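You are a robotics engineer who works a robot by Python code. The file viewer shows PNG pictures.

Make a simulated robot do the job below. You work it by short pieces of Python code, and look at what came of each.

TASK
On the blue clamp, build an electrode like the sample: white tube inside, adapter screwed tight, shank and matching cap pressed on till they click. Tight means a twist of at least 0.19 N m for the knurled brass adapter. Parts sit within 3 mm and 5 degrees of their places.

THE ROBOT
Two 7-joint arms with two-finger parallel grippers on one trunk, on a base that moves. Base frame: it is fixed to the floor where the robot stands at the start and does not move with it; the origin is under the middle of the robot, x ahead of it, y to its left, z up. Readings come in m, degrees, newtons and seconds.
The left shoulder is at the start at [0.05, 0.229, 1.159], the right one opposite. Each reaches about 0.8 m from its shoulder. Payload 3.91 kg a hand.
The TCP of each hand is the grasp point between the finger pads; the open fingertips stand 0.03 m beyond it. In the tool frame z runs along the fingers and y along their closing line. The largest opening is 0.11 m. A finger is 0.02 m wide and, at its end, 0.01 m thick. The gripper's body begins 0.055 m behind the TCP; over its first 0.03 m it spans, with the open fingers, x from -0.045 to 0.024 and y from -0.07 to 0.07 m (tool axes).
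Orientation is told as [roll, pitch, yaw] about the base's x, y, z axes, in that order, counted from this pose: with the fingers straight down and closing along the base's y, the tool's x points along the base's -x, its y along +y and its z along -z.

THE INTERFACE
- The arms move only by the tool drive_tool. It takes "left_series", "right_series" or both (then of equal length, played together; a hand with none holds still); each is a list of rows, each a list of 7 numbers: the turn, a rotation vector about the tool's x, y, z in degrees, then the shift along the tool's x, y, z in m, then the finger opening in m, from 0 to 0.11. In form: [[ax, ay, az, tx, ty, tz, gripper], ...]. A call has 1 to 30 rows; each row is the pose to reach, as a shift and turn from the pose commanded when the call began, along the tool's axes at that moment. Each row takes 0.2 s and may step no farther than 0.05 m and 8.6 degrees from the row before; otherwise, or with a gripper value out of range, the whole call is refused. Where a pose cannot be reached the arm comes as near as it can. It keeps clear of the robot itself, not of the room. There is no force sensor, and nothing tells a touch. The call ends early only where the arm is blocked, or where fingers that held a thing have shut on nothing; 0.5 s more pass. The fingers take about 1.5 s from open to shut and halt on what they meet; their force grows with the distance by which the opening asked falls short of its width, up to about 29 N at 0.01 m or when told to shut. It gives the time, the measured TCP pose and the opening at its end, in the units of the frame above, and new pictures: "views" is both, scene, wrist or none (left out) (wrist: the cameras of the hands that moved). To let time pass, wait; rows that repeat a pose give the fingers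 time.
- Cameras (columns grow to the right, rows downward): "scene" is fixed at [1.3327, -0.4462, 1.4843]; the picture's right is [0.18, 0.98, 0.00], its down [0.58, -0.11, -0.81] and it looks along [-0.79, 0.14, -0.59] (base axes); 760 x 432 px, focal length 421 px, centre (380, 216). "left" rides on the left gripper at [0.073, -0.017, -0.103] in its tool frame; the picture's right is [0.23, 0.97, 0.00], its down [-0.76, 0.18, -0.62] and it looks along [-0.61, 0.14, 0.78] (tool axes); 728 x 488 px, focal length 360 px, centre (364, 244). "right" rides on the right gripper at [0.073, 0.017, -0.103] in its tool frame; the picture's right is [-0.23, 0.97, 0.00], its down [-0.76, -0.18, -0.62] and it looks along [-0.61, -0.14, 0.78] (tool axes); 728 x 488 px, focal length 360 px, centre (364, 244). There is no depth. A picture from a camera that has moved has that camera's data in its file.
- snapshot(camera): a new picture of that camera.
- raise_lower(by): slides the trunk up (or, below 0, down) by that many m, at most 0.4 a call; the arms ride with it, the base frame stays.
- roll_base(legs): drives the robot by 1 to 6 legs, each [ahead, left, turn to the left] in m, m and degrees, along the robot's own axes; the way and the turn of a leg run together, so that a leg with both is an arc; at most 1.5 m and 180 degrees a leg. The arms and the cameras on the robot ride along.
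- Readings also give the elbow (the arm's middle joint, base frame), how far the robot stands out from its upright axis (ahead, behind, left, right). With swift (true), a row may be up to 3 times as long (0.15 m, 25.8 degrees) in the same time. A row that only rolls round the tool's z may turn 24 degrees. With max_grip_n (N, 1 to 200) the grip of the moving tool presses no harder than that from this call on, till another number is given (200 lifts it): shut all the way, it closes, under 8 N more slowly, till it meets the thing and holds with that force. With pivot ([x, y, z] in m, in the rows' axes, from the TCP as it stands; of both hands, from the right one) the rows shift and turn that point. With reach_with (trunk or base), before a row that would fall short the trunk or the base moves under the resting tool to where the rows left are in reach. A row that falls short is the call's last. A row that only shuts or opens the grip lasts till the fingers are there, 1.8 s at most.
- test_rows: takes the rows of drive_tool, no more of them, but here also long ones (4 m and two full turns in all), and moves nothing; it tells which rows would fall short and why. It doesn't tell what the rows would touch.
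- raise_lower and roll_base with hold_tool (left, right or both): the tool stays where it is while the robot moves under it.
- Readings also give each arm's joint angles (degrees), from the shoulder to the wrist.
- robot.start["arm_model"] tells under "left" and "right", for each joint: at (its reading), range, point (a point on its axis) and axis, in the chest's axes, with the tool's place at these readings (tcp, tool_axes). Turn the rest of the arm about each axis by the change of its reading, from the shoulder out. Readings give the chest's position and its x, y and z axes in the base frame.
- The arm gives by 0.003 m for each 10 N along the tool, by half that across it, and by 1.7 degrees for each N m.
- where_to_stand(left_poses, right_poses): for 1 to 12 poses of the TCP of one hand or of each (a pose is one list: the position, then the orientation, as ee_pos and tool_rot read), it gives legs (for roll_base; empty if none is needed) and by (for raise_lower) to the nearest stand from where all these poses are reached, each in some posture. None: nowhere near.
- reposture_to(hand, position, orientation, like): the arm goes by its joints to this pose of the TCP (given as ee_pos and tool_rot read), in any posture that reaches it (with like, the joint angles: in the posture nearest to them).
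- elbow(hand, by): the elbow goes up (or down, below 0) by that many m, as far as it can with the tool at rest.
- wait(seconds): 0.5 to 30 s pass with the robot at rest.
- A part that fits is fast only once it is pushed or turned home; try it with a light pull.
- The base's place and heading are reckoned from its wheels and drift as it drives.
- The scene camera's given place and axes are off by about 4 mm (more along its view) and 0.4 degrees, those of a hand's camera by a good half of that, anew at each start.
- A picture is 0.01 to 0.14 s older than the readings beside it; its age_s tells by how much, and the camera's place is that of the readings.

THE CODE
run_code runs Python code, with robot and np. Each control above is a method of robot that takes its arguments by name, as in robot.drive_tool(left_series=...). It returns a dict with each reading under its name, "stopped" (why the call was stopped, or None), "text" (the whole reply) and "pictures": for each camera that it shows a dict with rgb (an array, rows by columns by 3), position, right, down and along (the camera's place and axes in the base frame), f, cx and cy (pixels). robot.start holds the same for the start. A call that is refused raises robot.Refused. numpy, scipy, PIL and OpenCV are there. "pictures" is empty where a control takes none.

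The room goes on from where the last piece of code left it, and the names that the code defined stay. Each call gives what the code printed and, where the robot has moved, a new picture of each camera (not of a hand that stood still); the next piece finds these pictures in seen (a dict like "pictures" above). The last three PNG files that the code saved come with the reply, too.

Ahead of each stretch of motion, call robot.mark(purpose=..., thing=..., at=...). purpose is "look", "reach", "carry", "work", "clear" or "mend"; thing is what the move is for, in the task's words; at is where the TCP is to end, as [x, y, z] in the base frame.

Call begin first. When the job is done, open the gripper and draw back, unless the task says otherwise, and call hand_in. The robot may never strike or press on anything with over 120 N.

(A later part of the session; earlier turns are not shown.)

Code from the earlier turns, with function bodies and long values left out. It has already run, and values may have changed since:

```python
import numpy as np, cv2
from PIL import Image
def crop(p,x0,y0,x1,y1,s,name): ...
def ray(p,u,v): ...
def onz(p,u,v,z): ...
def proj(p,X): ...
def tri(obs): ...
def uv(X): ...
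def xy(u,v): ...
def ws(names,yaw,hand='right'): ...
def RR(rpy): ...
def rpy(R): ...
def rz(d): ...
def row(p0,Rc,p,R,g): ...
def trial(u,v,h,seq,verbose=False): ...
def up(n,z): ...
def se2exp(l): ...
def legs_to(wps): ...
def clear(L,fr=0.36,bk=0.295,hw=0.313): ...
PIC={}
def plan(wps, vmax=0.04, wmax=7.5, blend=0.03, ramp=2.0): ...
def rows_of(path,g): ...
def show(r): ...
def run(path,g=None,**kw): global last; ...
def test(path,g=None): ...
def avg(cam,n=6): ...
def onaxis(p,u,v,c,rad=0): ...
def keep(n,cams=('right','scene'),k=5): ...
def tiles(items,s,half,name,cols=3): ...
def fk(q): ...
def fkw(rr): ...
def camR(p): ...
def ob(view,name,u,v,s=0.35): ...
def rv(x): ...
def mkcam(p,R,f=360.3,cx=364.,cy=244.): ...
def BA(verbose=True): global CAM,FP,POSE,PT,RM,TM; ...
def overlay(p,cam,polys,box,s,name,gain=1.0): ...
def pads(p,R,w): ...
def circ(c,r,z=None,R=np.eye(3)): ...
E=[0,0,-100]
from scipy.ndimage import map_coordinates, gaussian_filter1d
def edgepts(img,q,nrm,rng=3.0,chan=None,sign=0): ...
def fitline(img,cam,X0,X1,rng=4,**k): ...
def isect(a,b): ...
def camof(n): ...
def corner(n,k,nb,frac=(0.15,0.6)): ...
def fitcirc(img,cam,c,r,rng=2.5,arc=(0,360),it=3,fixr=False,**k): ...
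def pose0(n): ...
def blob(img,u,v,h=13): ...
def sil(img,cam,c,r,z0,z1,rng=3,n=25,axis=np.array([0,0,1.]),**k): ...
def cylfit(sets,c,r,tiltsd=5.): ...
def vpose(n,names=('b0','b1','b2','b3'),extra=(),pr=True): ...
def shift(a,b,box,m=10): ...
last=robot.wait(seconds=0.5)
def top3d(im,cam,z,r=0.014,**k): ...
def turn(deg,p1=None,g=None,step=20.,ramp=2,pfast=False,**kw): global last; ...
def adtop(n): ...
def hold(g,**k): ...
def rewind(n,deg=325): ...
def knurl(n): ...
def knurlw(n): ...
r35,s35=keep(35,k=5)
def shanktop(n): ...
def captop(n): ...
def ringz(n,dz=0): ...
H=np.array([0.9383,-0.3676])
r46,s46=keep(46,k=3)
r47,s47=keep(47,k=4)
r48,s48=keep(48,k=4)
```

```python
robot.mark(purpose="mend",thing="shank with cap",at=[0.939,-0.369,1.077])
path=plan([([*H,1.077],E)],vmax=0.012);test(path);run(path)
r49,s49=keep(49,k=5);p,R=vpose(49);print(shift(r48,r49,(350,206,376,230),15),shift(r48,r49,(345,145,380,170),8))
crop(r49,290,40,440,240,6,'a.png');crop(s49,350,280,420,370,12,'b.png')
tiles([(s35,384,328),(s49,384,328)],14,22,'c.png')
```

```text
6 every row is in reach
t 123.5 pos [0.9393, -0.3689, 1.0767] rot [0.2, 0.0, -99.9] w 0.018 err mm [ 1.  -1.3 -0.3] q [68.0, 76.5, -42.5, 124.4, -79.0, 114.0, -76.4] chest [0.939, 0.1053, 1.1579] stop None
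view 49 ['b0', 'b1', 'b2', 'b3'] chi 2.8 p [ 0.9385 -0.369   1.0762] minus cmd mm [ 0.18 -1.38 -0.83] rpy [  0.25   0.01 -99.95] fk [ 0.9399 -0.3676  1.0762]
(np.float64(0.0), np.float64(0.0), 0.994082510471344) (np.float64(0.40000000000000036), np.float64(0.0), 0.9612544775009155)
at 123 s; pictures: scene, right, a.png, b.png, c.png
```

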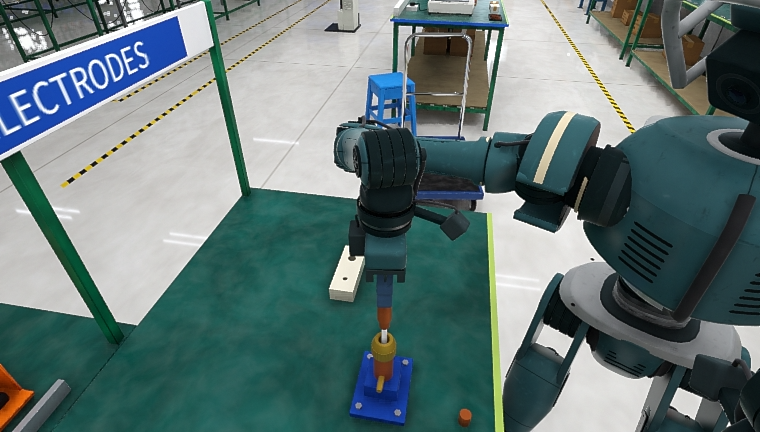

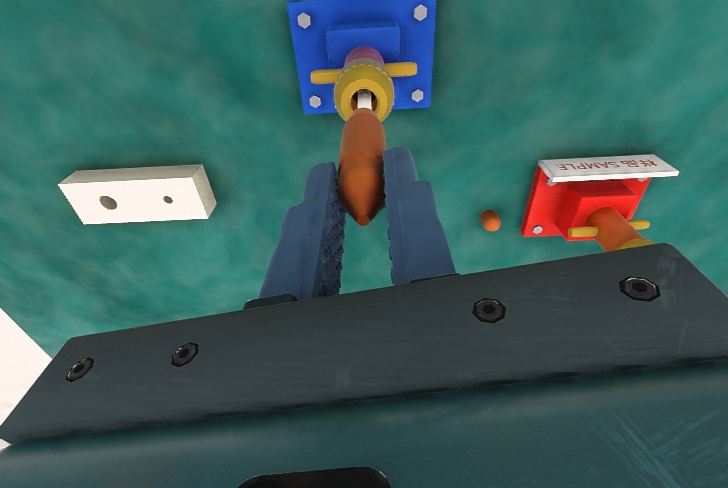

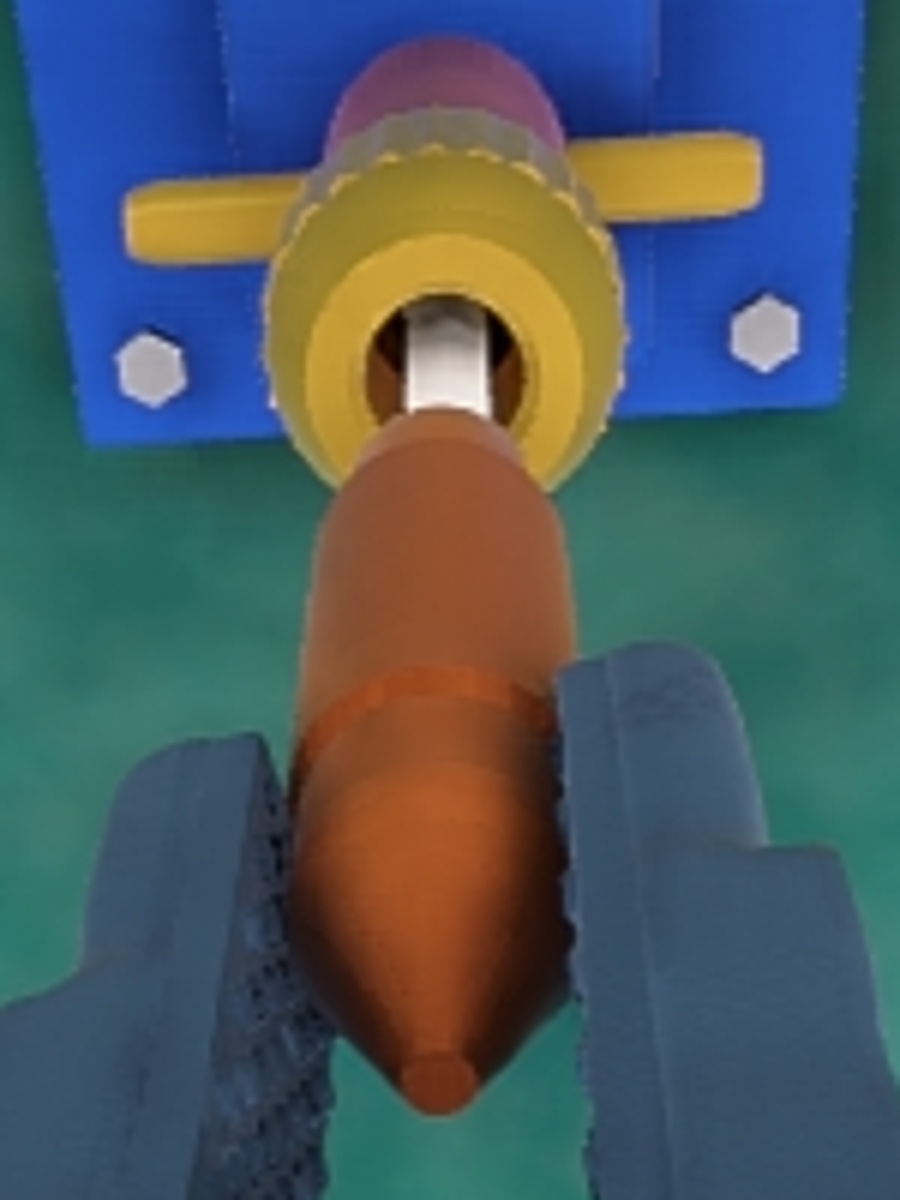

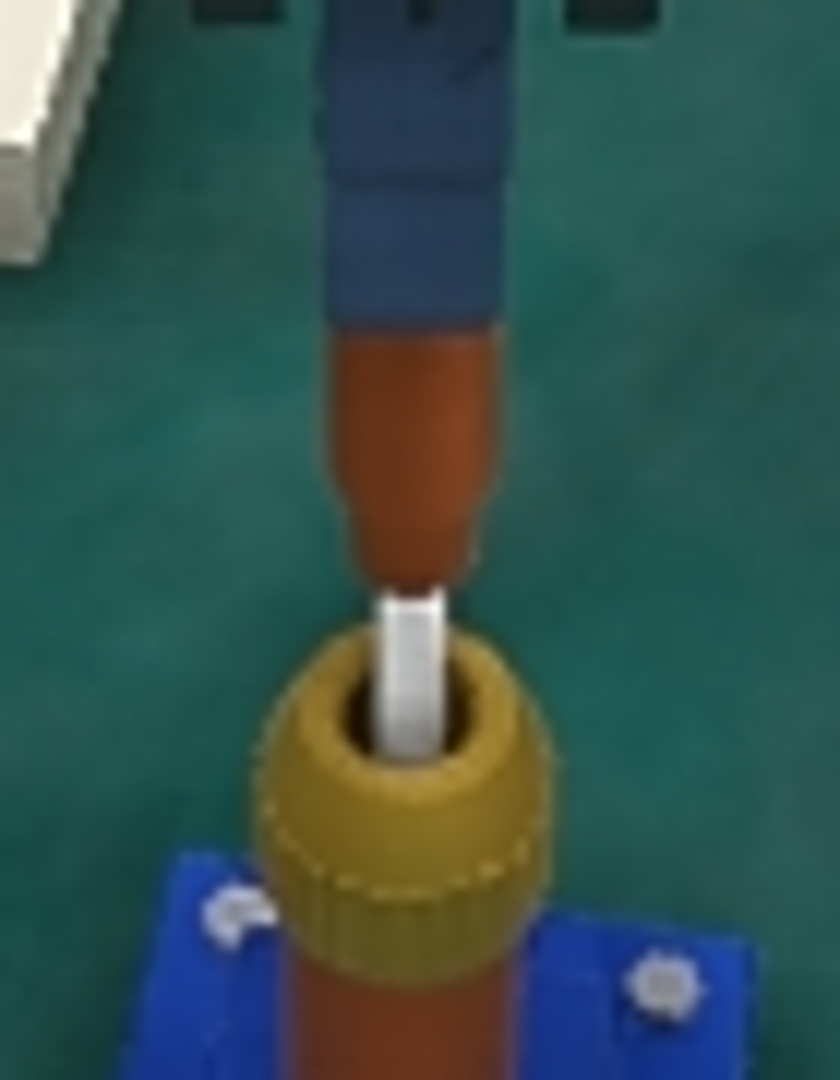

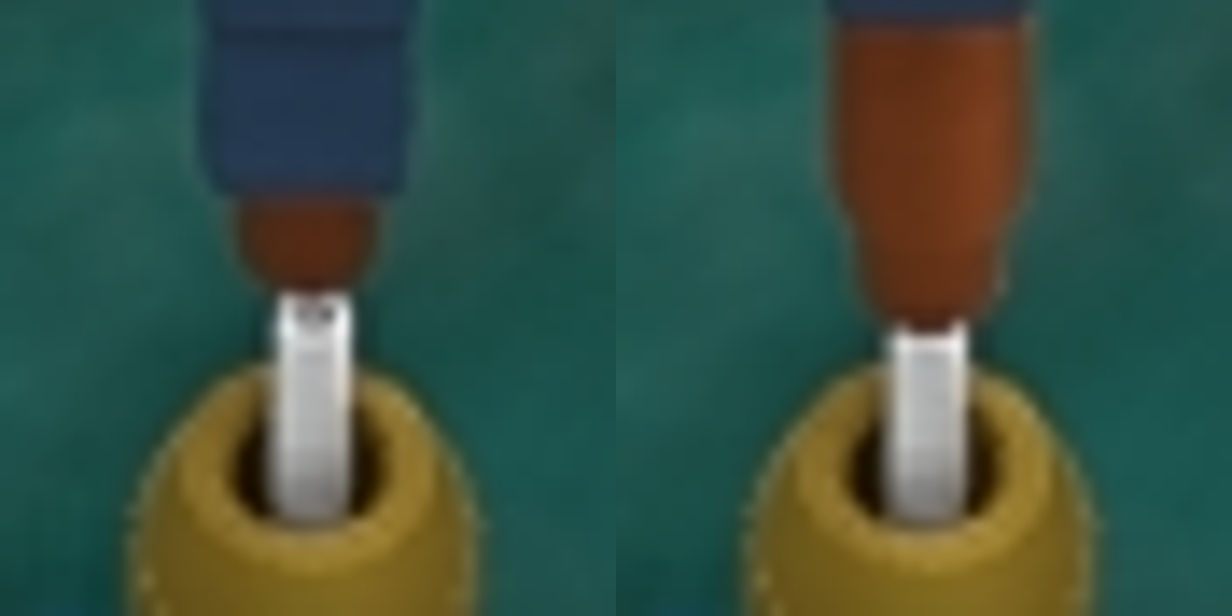

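```python
robot.mark(purpose="mend",thing="shank with cap",at=[0.939,-0.369,1.028])
H2=H+[0.0004,0]
run([np.r_[H2,z,E] for z in (1.075,1.072,1.069,1.066,1.062,1.057,1.052,1.048,1.045,1.042,1.038,1.034)]+[np.r_[H,z,E] for z in (1.031,1.028,1.025,1.022,1.0195,1.017,1.0155,1.015,1.015,1.015)])
r50,s50=keep(50,k=3);p,R=vpose(50);captop(50);ringz(50);print(shift(r46,r50,(350,206,376,230),25))
tiles([(r46,363,170),(r50,363,170)],5,70,'a.png')
```

```text
t 128.0 pos [0.9392, -0.3673, 1.0293] rot [0.5, -0.6, -100.0] w 0.018 err mm [ 0.9  0.3 14.3] q [60.4, 80.3, -45.5, 127.3, -85.0, 104.7, -78.6] chest [0.9377, 0.1053, 1.1588] stop None
view 50 ['b0', 'b1', 'b2', 'b3'] chi 4.4 p [ 0.9387 -0.369   1.0281] minus cmd mm [ 0.37 -1.38 13.1 ] rpy [   0.54   -0.49 -100.07] fk [ 0.9379 -0.3696  1.0289]
50 px [363.4467 221.1097] rad 2.234 tip on axis [ 0.9389 -0.3686  1.0297] adapter [ 0.939  -0.3687  0.9547]
50 ring z 0.9968 (seated 0.9973) 0.161
(np.float64(0.0), np.float64(0.3999999999999986), 0.997079610824585)
at 128 s; pictures: scene, right, a.png
```

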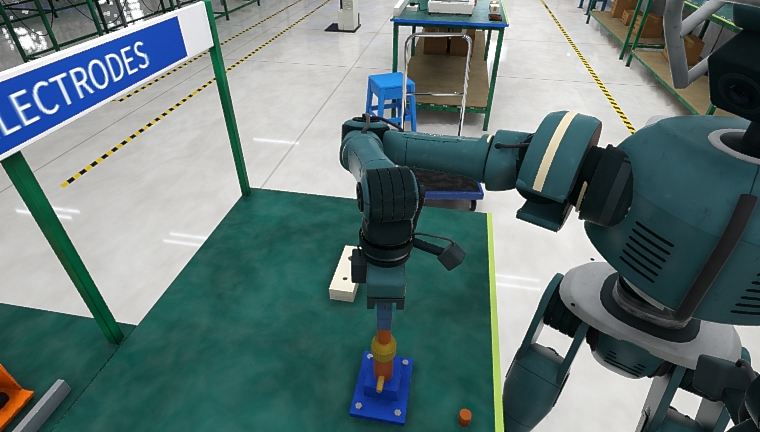

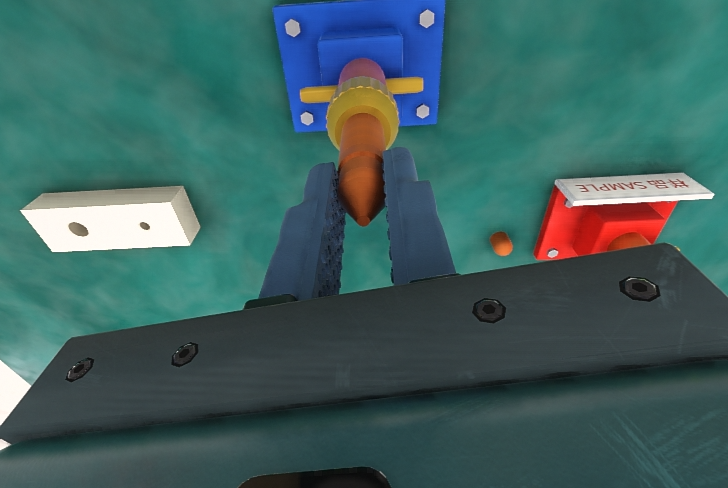

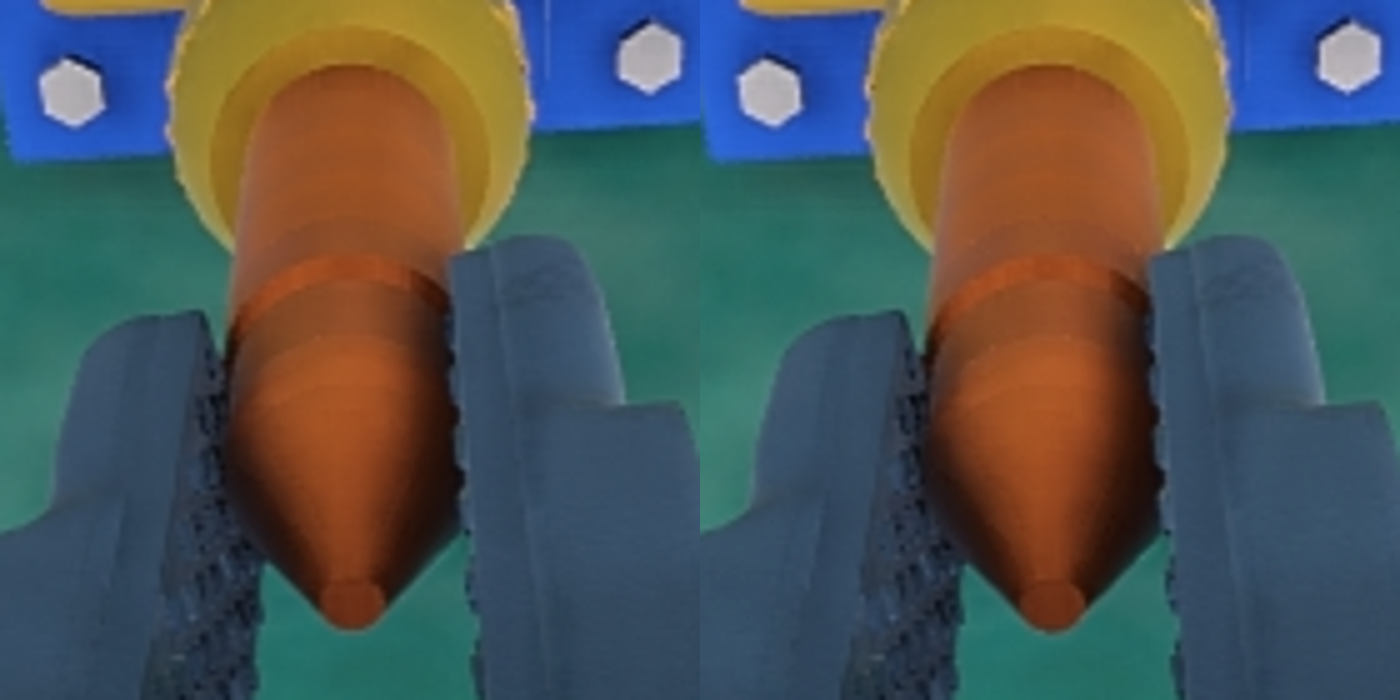

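```python
robot.mark(purpose="work",thing="shank with cap",at=[0.939,-0.369,1.0297])
run([np.r_[H,z,E] for z in (1.019,1.023,1.0265,1.0285,1.0297,1.0297,1.0297,1.0297)])
r51,s51=keep(51,k=4);vpose(51);captop(51);ringz(51);print(shift(r50,r51,(350,206,376,230),15),shift(r50,r51,(335,80,392,125),5),shift(s50,s51,(366,290,404,330),5))
```

```text
t 130.3 pos [0.9393, -0.3674, 1.0296] rot [0.2, -0.1, -99.8] w 0.018 err mm [ 1.   0.2 -0.1] q [60.8, 79.9, -45.2, 127.3, -84.3, 105.5, -78.2] chest [0.9392, 0.1041, 1.1576] stop None
view 51 ['b0', 'b1', 'b2', 'b3'] chi 2.1 p [ 0.939  -0.3687  1.0297] minus cmd mm [ 0.66 -1.07  0.01] rpy [  0.21  -0.09 -99.98] fk [ 0.9398 -0.3683  1.0295]
51 px [363.1214 220.818 ] rad 2.212 tip on axis [ 0.9389 -0.3686  1.0306] adapter [ 0.939  -0.3687  0.9547]
51 ring z 0.9973 (seated 0.9973) 0.077
(np.float64(-0.40000000000000036), np.float64(-0.1999999999999993), 0.9971088767051697) (np.float64(1.0), np.float64(0.7999999999999998), 0.9589752554893494) (np.float64(0.0), np.float64(-0.40000000000000036), 0.9671493768692017)
at 130 s; pictures: scene
```

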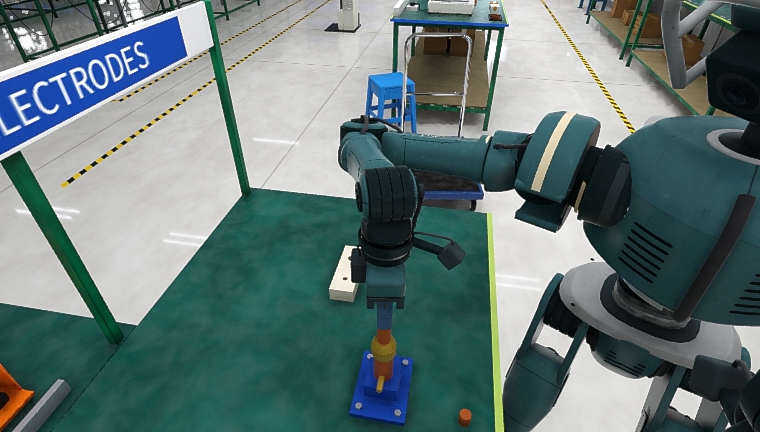

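```python
import matplotlib
def prof(n):
    im=PIC[n]['pics']['right'];cam=CAM[n]
    a,_,_=fitcirc(im['rgb'],cam,[0.9391,-0.3686,0.9547],0.014,rng=2,arc=(-15,150),fixr=True)
    d=cam['position'][:2]-a[:2];t0=np.arctan2(d[1],d[0]);t=t0+np.radians(np.linspace(-50,50,160));z=np.arange(1.012,0.94,-0.0001)
    X=np.stack([a[0]+0.0105*np.cos(t)[None]+0*z[:,None],a[1]+0.0105*np.sin(t)[None]+0*z[:,None],z[:,None]+0*t[None]],-1);q=proj(cam,X)
    return np.stack([map_coordinates(im['rgb'][...,c],[q[...,1]-0.5,q[...,0]-0.5],order=3) for c in range(3)],-1),z
ns=(43,44,45,46,47,48,50,51);Ps=[prof(n) for n in ns]
Image.fromarray(np.clip(np.concatenate([p[0] for p in Ps],1)*1.4,0,255).astype(np.uint8)).save('a.png')
def edges(n):
    im,z=prof(n);m=im[:,30:130].mean(1);g=np.linalg.norm(gaussian_filter1d(m,4,axis=0,order=1),axis=1)
    i=[k for k in range(8,len(z)-8) if g[k]==g[k-8:k+9].max() and g[k]>0.35];print(n,np.round(z[i],4))
for n in ns: edges(n)
tiles([(r50,363,140),(r51,363,140)],8,42,'b.png')
```

```text
Traceback (most recent call last):
  File "code64", line 2, in <module>
    import matplotlib
ModuleNotFoundError: No module named 'matplotlib'
at 130 s; pictures: none, as the robot has not moved
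```

```python
def prof(n):
    im=PIC[n]['pics']['right'];cam=CAM[n]
    a,_,_=fitcirc(im['rgb'],cam,[0.9391,-0.3686,0.9547],0.014,rng=2,arc=(-15,150),fixr=True)
    d=cam['position'][:2]-a[:2];t0=np.arctan2(d[1],d[0]);t=t0+np.radians(np.linspace(-50,50,160));z=np.arange(1.012,0.94,-0.0001)
    X=np.stack([a[0]+0.0105*np.cos(t)[None]+0*z[:,None],a[1]+0.0105*np.sin(t)[None]+0*z[:,None],z[:,None]+0*t[None]],-1);q=proj(cam,X)
    return np.stack([map_coordinates(im['rgb'][...,c],[q[...,1]-0.5,q[...,0]-0.5],order=3) for c in range(3)],-1),z
ns=(43,44,45,46,47,48,50,51);Ps=[prof(n) for n in ns]
Image.fromarray(np.clip(np.concatenate([p[0] for p in Ps],1)*1.4,0,255).astype(np.uint8)).save('a.png')
def edges(n):
    im,z=prof(n);m=im[:,30:130].mean(1);g=np.linalg.norm(gaussian_filter1d(m,4,axis=0,order=1),axis=1)
    i=[k for k in range(8,len(z)-8) if g[k]==g[k-8:k+9].max() and g[k]>0.35];print(n,np.round(z[i],4))
for n in ns: edges(n)
tiles([(r50,363,140),(r51,363,140)],8,42,'b.png')
```

```text
43 [1.0042 0.9973 0.9906 0.9622 0.957  0.9547 0.9427]
44 [1.0112 1.002  0.9974 0.9905 0.9619 0.957  0.9547 0.9434]
45 [1.0052 1.0006 0.9938 0.9584 0.9565 0.9546 0.9507 0.9429]
46 [1.0112 1.0019 0.9974 0.9904 0.9616 0.9567 0.9547 0.9431]
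47 [1.002  0.9975 0.9907 0.9616 0.9569 0.9546 0.9526 0.9434]
48 [1.0036 1.0002 0.999  0.958  0.9559 0.9505 0.9432]
50 [1.0111 1.0019 0.9976 0.9906 0.9617 0.9568 0.9548 0.9432]
51 [1.0023 0.9973 0.9902 0.9614 0.9569 0.9545 0.9433]
at 130 s; pictures: a.png, b.png
```

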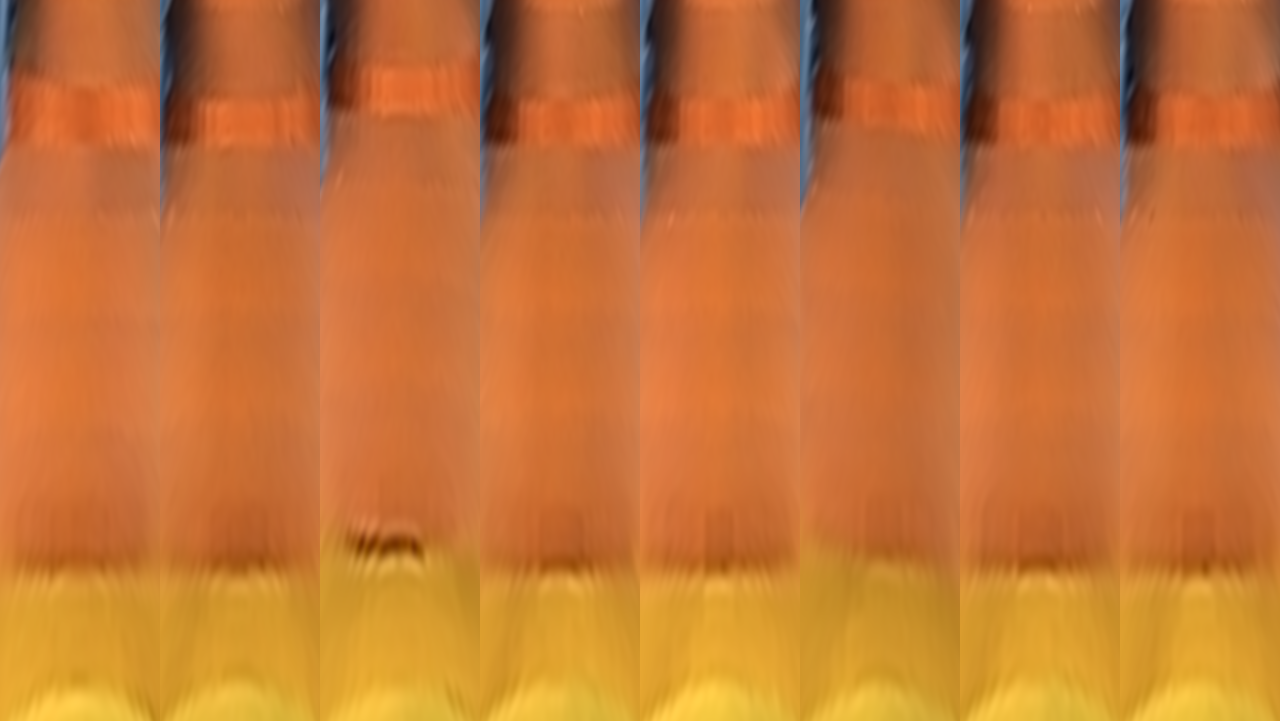

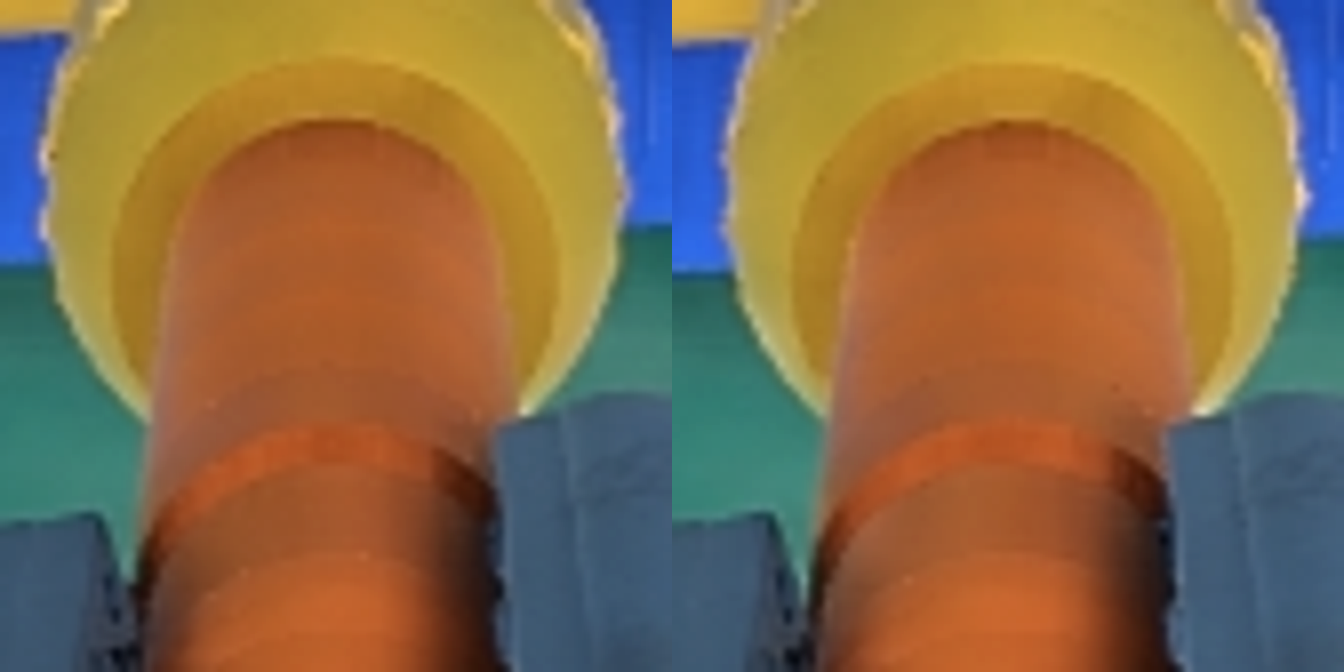

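```python
robot.mark(purpose="mend",thing="matching pointed cap",at=[0.939,-0.369,1.035])
run([np.r_[H,z,E] for z in (1.0297,1.032,1.0335,1.0335,1.0335)],[0.027,0.027,0.027,0.027,0.0])
r52,s52=keep(52,k=3);vpose(52);captop(52);edges(52)
run([np.r_[H,z,E] for z in (1.0345,1.0351,1.0351,1.0351)])
r53,s53=keep(53,k=3);vpose(53);captop(53);edges(53)
tiles([(r52,363,170),(r53,363,170)],5,70,'a.png')
```

```text
t 131.9 pos [0.9397, -0.3684, 1.033] rot [0.2, -0.1, -99.8] w 0.018 err mm [ 1.4 -0.8 -0.5] q [61.2, 79.7, -44.9, 127.2, -83.9, 106.1, -78.1] chest [0.9392, 0.1042, 1.1576] stop None
view 52 ['b0', 'b1', 'b2', 'b3'] chi 2.0 p [ 0.939  -0.3684  1.0325] minus cmd mm [ 0.66 -0.76 -0.97] rpy [  0.21  -0.08 -99.92] fk [ 0.9398 -0.368   1.0327]
52 px [363.6108 216.2296] rad 2.112 tip on axis [ 0.939  -0.3686  1.0303] adapter [ 0.9391 -0.3686  0.9547]
52 [1.0025 0.9973 0.9568 0.9547 0.9526 0.9428]
t 132.8 pos [0.9383, -0.3673, 1.0354] rot [0.3, -0.1, -99.8] w 0.018 err mm [0.  0.3 0.3] q [61.3, 79.9, -44.8, 127.3, -83.7, 106.1, -78.2] chest [0.9394, 0.104, 1.1576] stop None
view 53 ['b0', 'b1', 'b2', 'b3'] chi 4.3 p [ 0.9385 -0.3686  1.0338] minus cmd mm [ 0.15 -0.95 -1.31] rpy [  0.34  -0.05 -99.91] fk [ 0.9393 -0.3679  1.0337]
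53 px [363.6233 216.223 ] rad 2.113 tip on axis [ 0.9386 -0.3685  1.032 ] adapter [ 0.939  -0.3687  0.9547]
53 [1.0039 0.9977 0.9904 0.9621 0.9571 0.9548 0.9428]
at 133 s; pictures: scene, right, a.png
```

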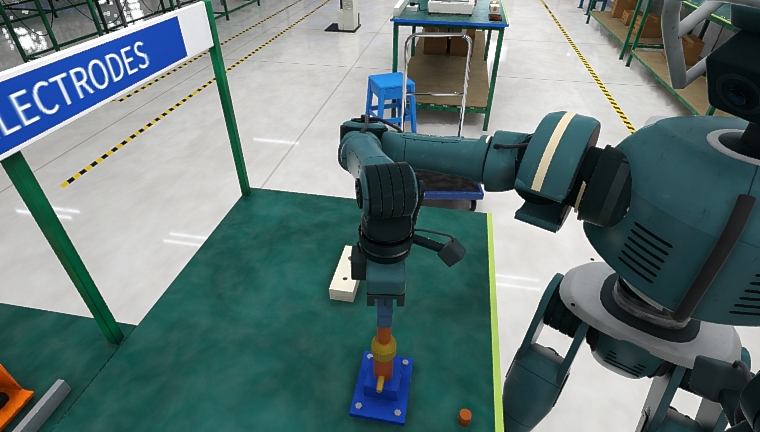

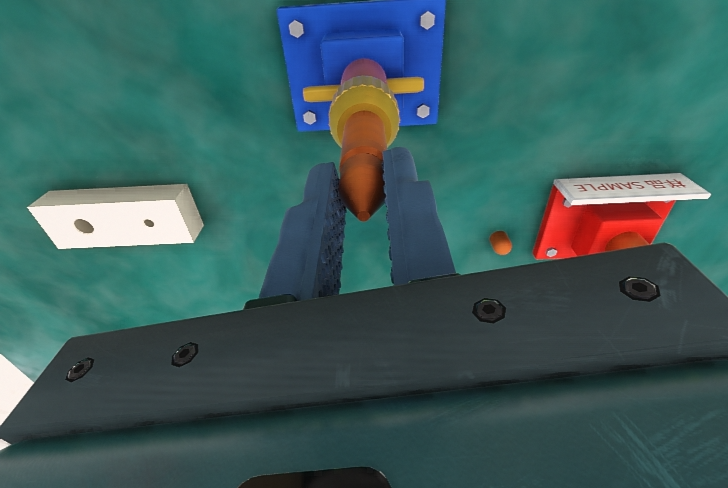

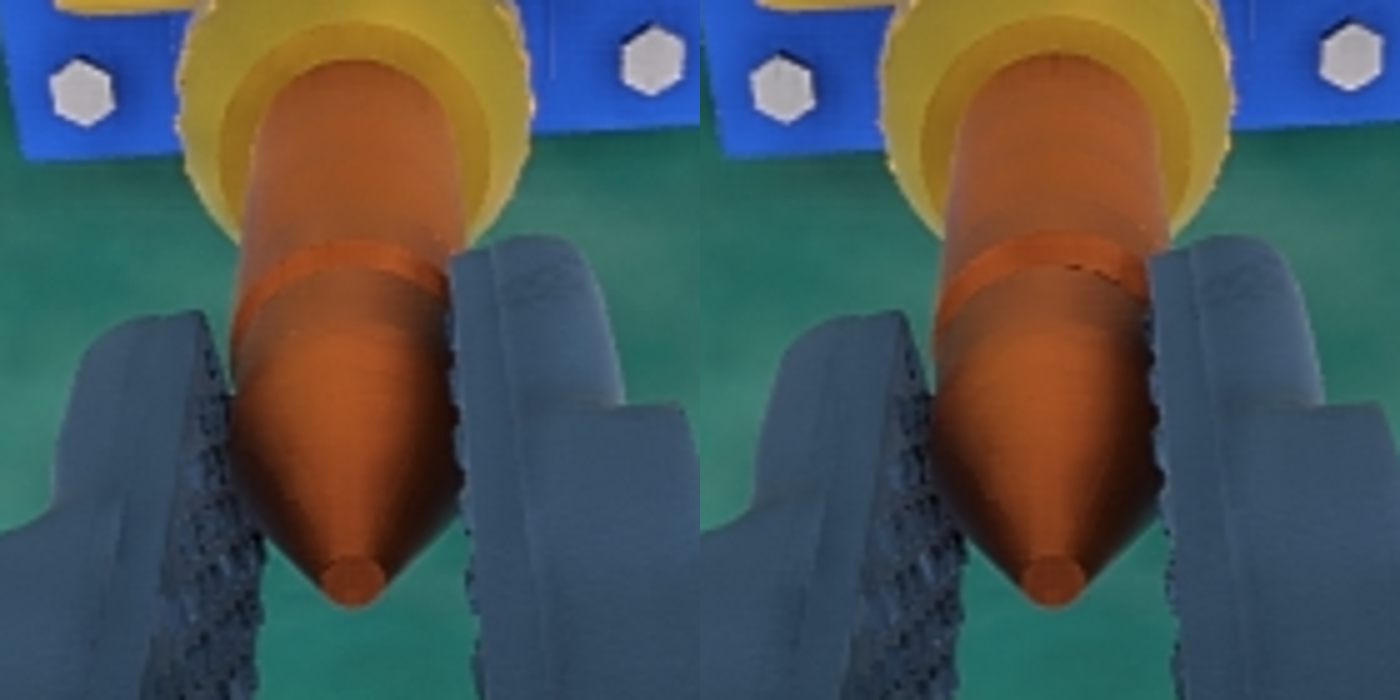

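```python
robot.mark(purpose="mend",thing="matching pointed cap",at=[0.939,-0.369,1.032])
run([np.r_[H,z,E] for z in (1.040,1.050,1.061,1.069,1.071,1.067,1.059,1.051,1.046,1.043,1.040,1.037,1.0345,1.032,1.0295,1.0275,1.026,1.0252,1.0252,1.0252)])
r54,s54=keep(54,k=3);vpose(54);captop(54);edges(54)
tiles([(r52,363,170),(r54,363,170)],5,70,'a.png')
```

```text
t 136.9 pos [0.9394, -0.3682, 1.0306] rot [0.4, -0.4, -99.9] w 0.018 err mm [ 1.1 -0.6  5.4] q [60.1, 79.9, -44.4, 127.3, -84.6, 105.5, -78.3] chest [0.9379, 0.1051, 1.1584] stop None
view 54 ['b0', 'b1', 'b2', 'b3'] chi 1.0 p [ 0.9388 -0.3687  1.0305] minus cmd mm [ 0.53 -1.05  5.34] rpy [  0.43  -0.33 -99.98] fk [ 0.9385 -0.3685  1.0311]
54 px [363.6425 217.657 ] rad 2.183 tip on axis [ 0.939  -0.3687  1.0295] adapter [ 0.939  -0.3687  0.9547]
54 [1.011  1.0018 0.9973 0.9904 0.9618 0.9567 0.9545 0.9525 0.9434]
at 137 s; pictures: scene, right, a.png
```

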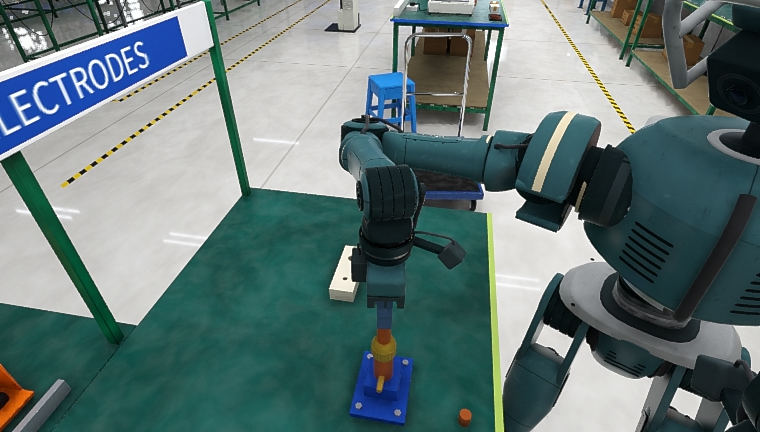

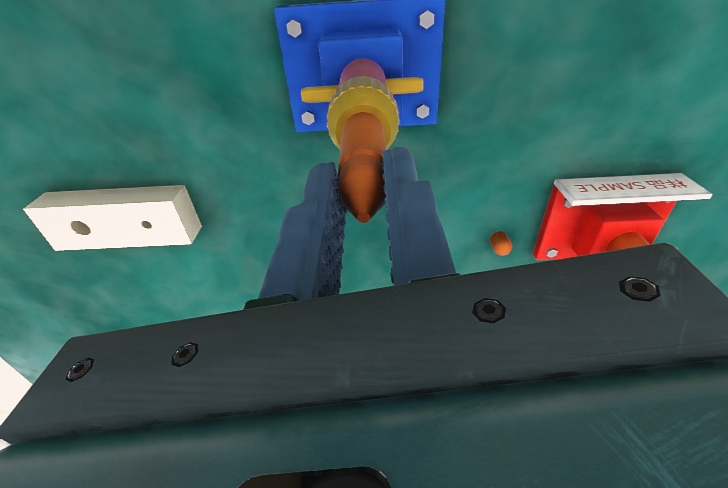

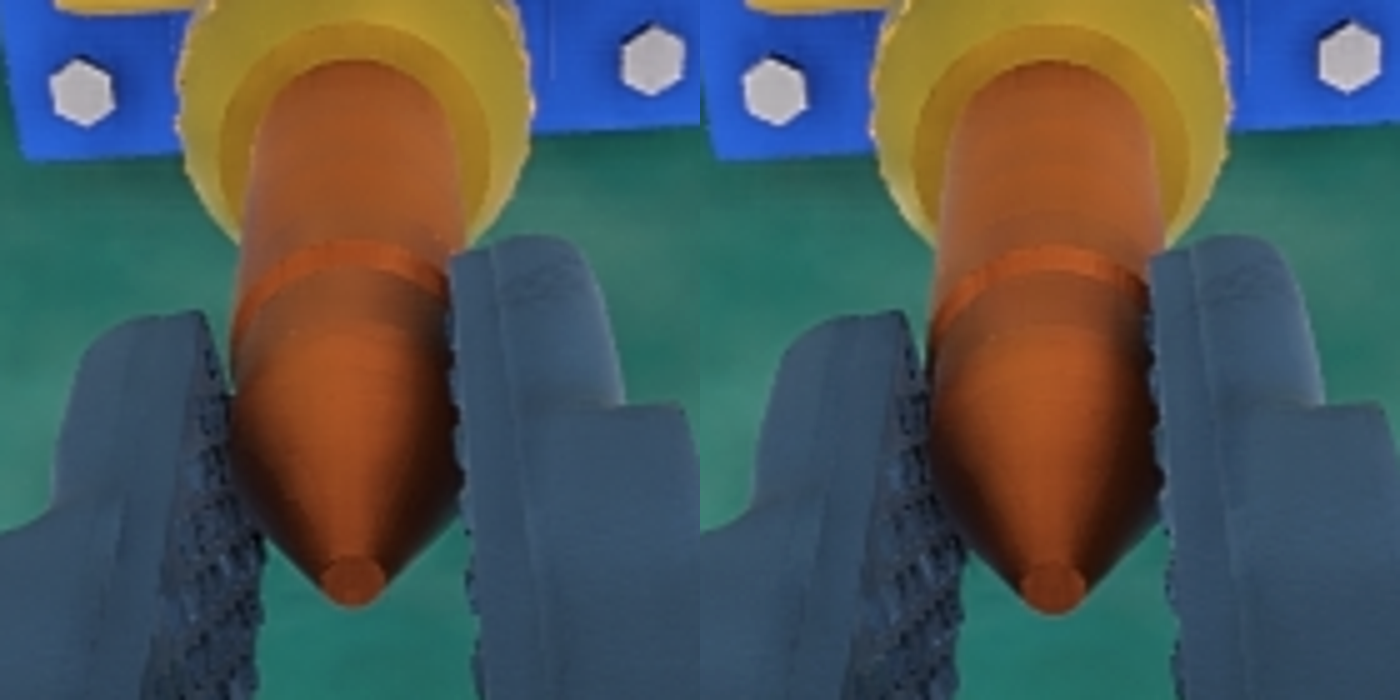

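```python
robot.mark(purpose="work",thing="shank with cap",at=[0.939,-0.369,1.034])
run([np.r_[H,z,E] for z in (1.0275,1.0295,1.0305,1.0306)])
run([np.r_[H,z,E] for z in (1.0307,1.0309,1.0312,1.0317,1.0323,1.033,1.0337,1.0343,1.0345,1.0345)],max_grip_n=6)
r55,s55=keep(55,k=4);vpose(55);captop(55);edges(55);print(shift(s54,s55,(366,290,404,330),5))
tiles([(r54,363,170),(r55,363,170)],5,70,'a.png')
```

```text
t 137.8 pos [0.9394, -0.3684, 1.0306] rot [0.2, -0.2, -99.9] w 0.018 err mm [ 1.1 -0.8  0. ] q [60.2, 79.8, -44.4, 127.3, -84.4, 105.7, -78.2] chest [0.9385, 0.105, 1.1581] stop None
t 139.9 pos [0.9391, -0.3697, 1.032] rot [-0.1, 0.1, -99.9] w 0.0184 err mm [ 0.8 -2.1 -2.5] q [60.4, 79.5, -44.2, 127.1, -84.0, 106.3, -78.1] chest [0.9387, 0.1042, 1.1576] stop None
view 55 ['b0', 'b1', 'b2', 'b3'] chi 2.2 p [ 0.9391 -0.3688  1.0314] minus cmd mm [ 0.82 -1.22 -3.08] rpy [ -0.01   0.06 -99.92] fk [ 0.9393 -0.368   1.0316]
55 px [363.1827 215.8017] rad 2.143 tip on axis [ 0.9392 -0.3687  1.0294] adapter [ 0.9391 -0.3686  0.9547]
55 [1.0109 1.0018 0.9972 0.9905 0.962  0.9567 0.9545 0.9525 0.9432]
(np.float64(-0.40000000000000036), np.float64(0.0), 0.9735656976699829)
at 140 s; pictures: scene, a.png
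```

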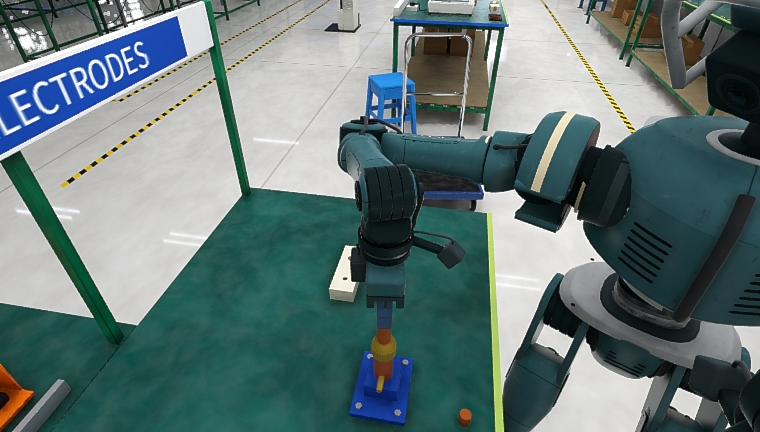

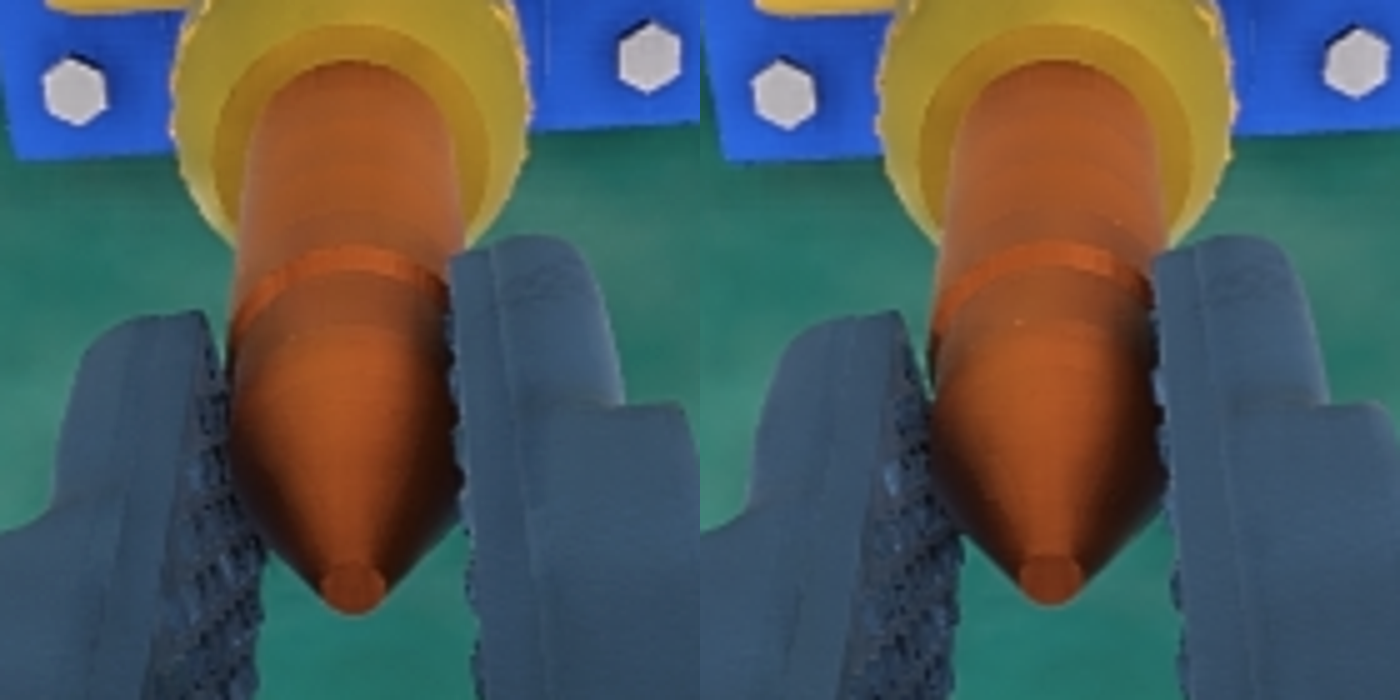

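```python
robot.mark(purpose="clear",thing="finished electrode",at=[0.8,-0.31,1.16])
hold(0.05,max_grip_n=200)
r56,s56=keep(56,k=3);vpose(56);captop(56);edges(56)
if last['right_width']>0.04:
    path=plan([([*H,1.095],E),([0.80,-0.31,1.16],E)],vmax=0.035,blend=0.025);test(path,0.08)
    run(path,0.08)
    r57,s57=keep(57,k=5)
    crop(s57,340,285,430,430,8,'a.png')
    overlay(s57,CAM['s'],[circ([0.9391,-0.3686,1.0296],0.0022),circ([0.9391,-0.3686,0.9973],0.0105),circ([0.9391,-0.3686,0.9547],0.014)],(355,290,415,375),12,'b.png')
```

```text
t 140.7 pos [0.9388, -0.3684, 1.0345] rot [0.0, 0.0, -99.9] w 0.0505 err mm [ 0.5 -0.8  0. ] q [60.7, 79.3, -44.1, 126.9, -83.8, 106.7, -78.1] chest [0.9387, 0.1046, 1.1576] stop None
view 56 ['b0', 'b1', 'b2', 'b3'] chi 2.6 p [ 0.9391 -0.3691  1.034 ] minus cmd mm [ 0.76 -1.49 -0.54] rpy [  0.05   0.07 -99.94] fk [ 0.9395 -0.3679  1.0336]
56 px [363.2014 211.7595] rad 2.144 tip on axis [ 0.9392 -0.3688  1.0297] adapter [ 0.939  -0.3687  0.9547]
56 [1.0024 0.9973 0.9903 0.9622 0.9568 0.9546 0.9525 0.9428]
9 right hand would fall short: row 5, 6, 7, 8, 9 (row 5: joint 6 at its end (1 is at the shoulder); short by 0.004 m and 0.0 degrees; another posture of the arm reaches the last pose; with reach_with the robot looks for a place from which the rows are in reach)
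t 142.6 pos [0.885, -0.3439, 1.1204] rot [-0.1, 0.0, -99.9] w 0.0804 err mm [ 85.  -33.9 -39.6] q [91.3, 87.7, -57.2, 129.0, -66.8, 115.8, -77.8] chest [0.9382, 0.1032, 1.1617] stop None
at 143 s; pictures: scene, right, a.png, b.png
```

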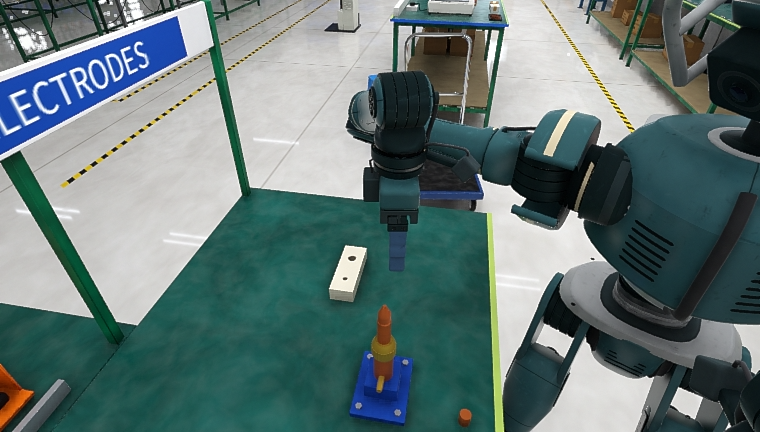

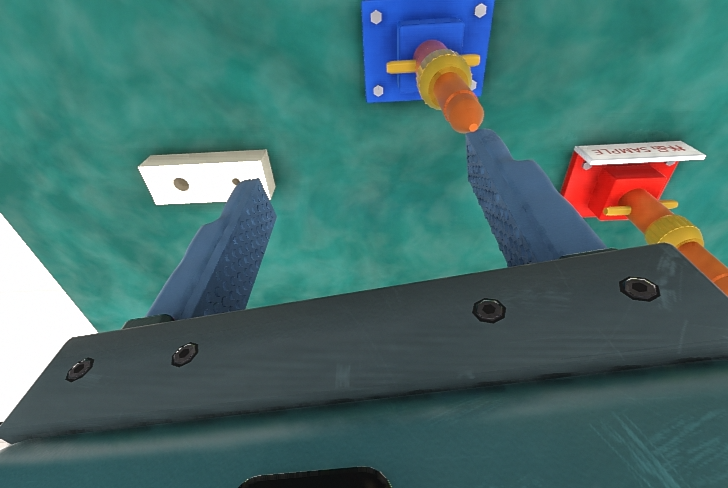

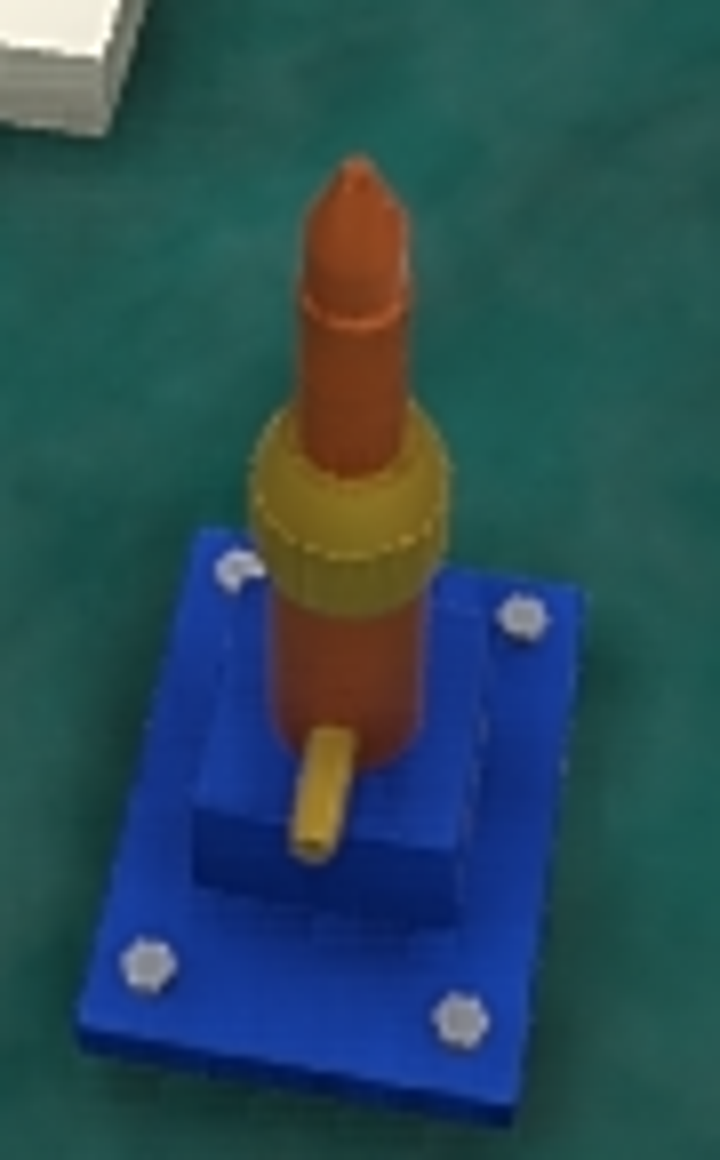

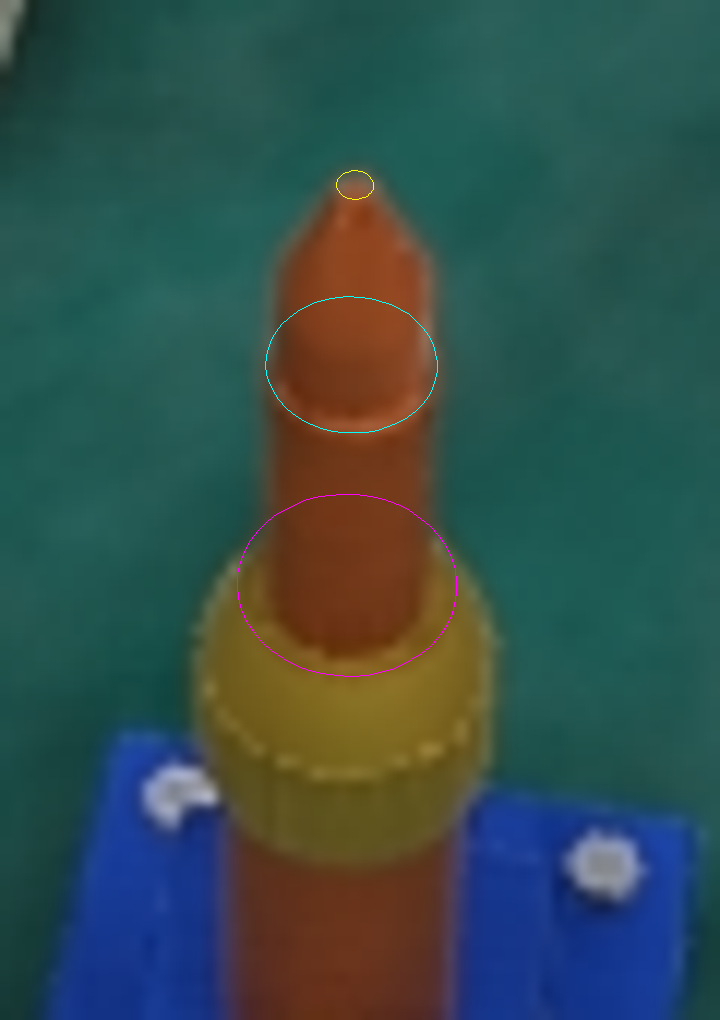

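```python
print('knurl phase',[knurlw(n) for n in (31,36,44,55,56)])
ns=(44,47,51,52,54,55,56);Ps=[prof(n)[0][:220] for n in ns]
Image.fromarray(np.clip(np.concatenate(Ps,1)*1.3,0,255).astype(np.uint8)).resize((1120,660)).save('a.png')
for n in ns:
    im,z=prof(n);m=im[:,40:120].mean(1);print(n,np.round(m[70:130:5,0]/m[70:130:5,1],2))
for n in (44,47,51,52,54,55,56):
    im=PIC[n]['pics']['right'];cam=CAM[n]
    a,_,_=fitcirc(im['rgb'],cam,[0.9391,-0.3686,0.9547],0.014,rng=2,arc=(-15,150),fixr=True)
    c,_,e=fitcirc(im['rgb'],cam,[*a[:2],1.0298],0.0022,rng=2,arc=(180,330),fixr=True,chan=np.array([1,-1,0.]),sign=-1);print(n,'tip z',round(onaxis(cam,*proj(cam,c),a)[2],4))
tiles([(r55,363,170),(r56,363,170)],5,70,'b.png')
```

```text
knurl phase [(np.float64(-4.03), np.float64(36.2)), (np.float64(-5.03), np.float64(29.6)), (np.float64(-4.75), np.float64(30.0)), (np.float64(-4.88), np.float64(21.8)), (np.float64(-4.89), np.float64(32.2))]
44 [1.88 1.88 1.88 1.89 1.94 1.99 2.   2.   2.03 2.08 2.1  2.11]
47 [1.87 1.87 1.87 1.88 1.91 1.96 2.   2.03 2.07 2.1  2.12 2.12]
51 [1.83 1.82 1.83 1.87 1.93 1.98 2.03 2.07 2.1  2.13 2.14 2.14]
52 [1.83 1.84 1.86 1.9  1.94 1.96 1.98 2.03 2.08 2.11 2.12 2.12]
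54 [1.91 1.92 1.93 1.92 1.95 2.   2.02 2.   2.01 2.06 2.1  2.1 ]
55 [1.89 1.89 1.9  1.9  1.93 1.98 2.   1.98 2.   2.05 2.08 2.08]
56 [1.84 1.84 1.84 1.85 1.87 1.91 1.95 2.01 2.06 2.1  2.12 2.12]
44 tip z 1.0297
47 tip z 1.0299
51 tip z 1.0307
52 tip z 1.0303
54 tip z 1.0296
55 tip z 1.0295
56 tip z 1.0297
at 143 s; pictures: a.png, b.png
```

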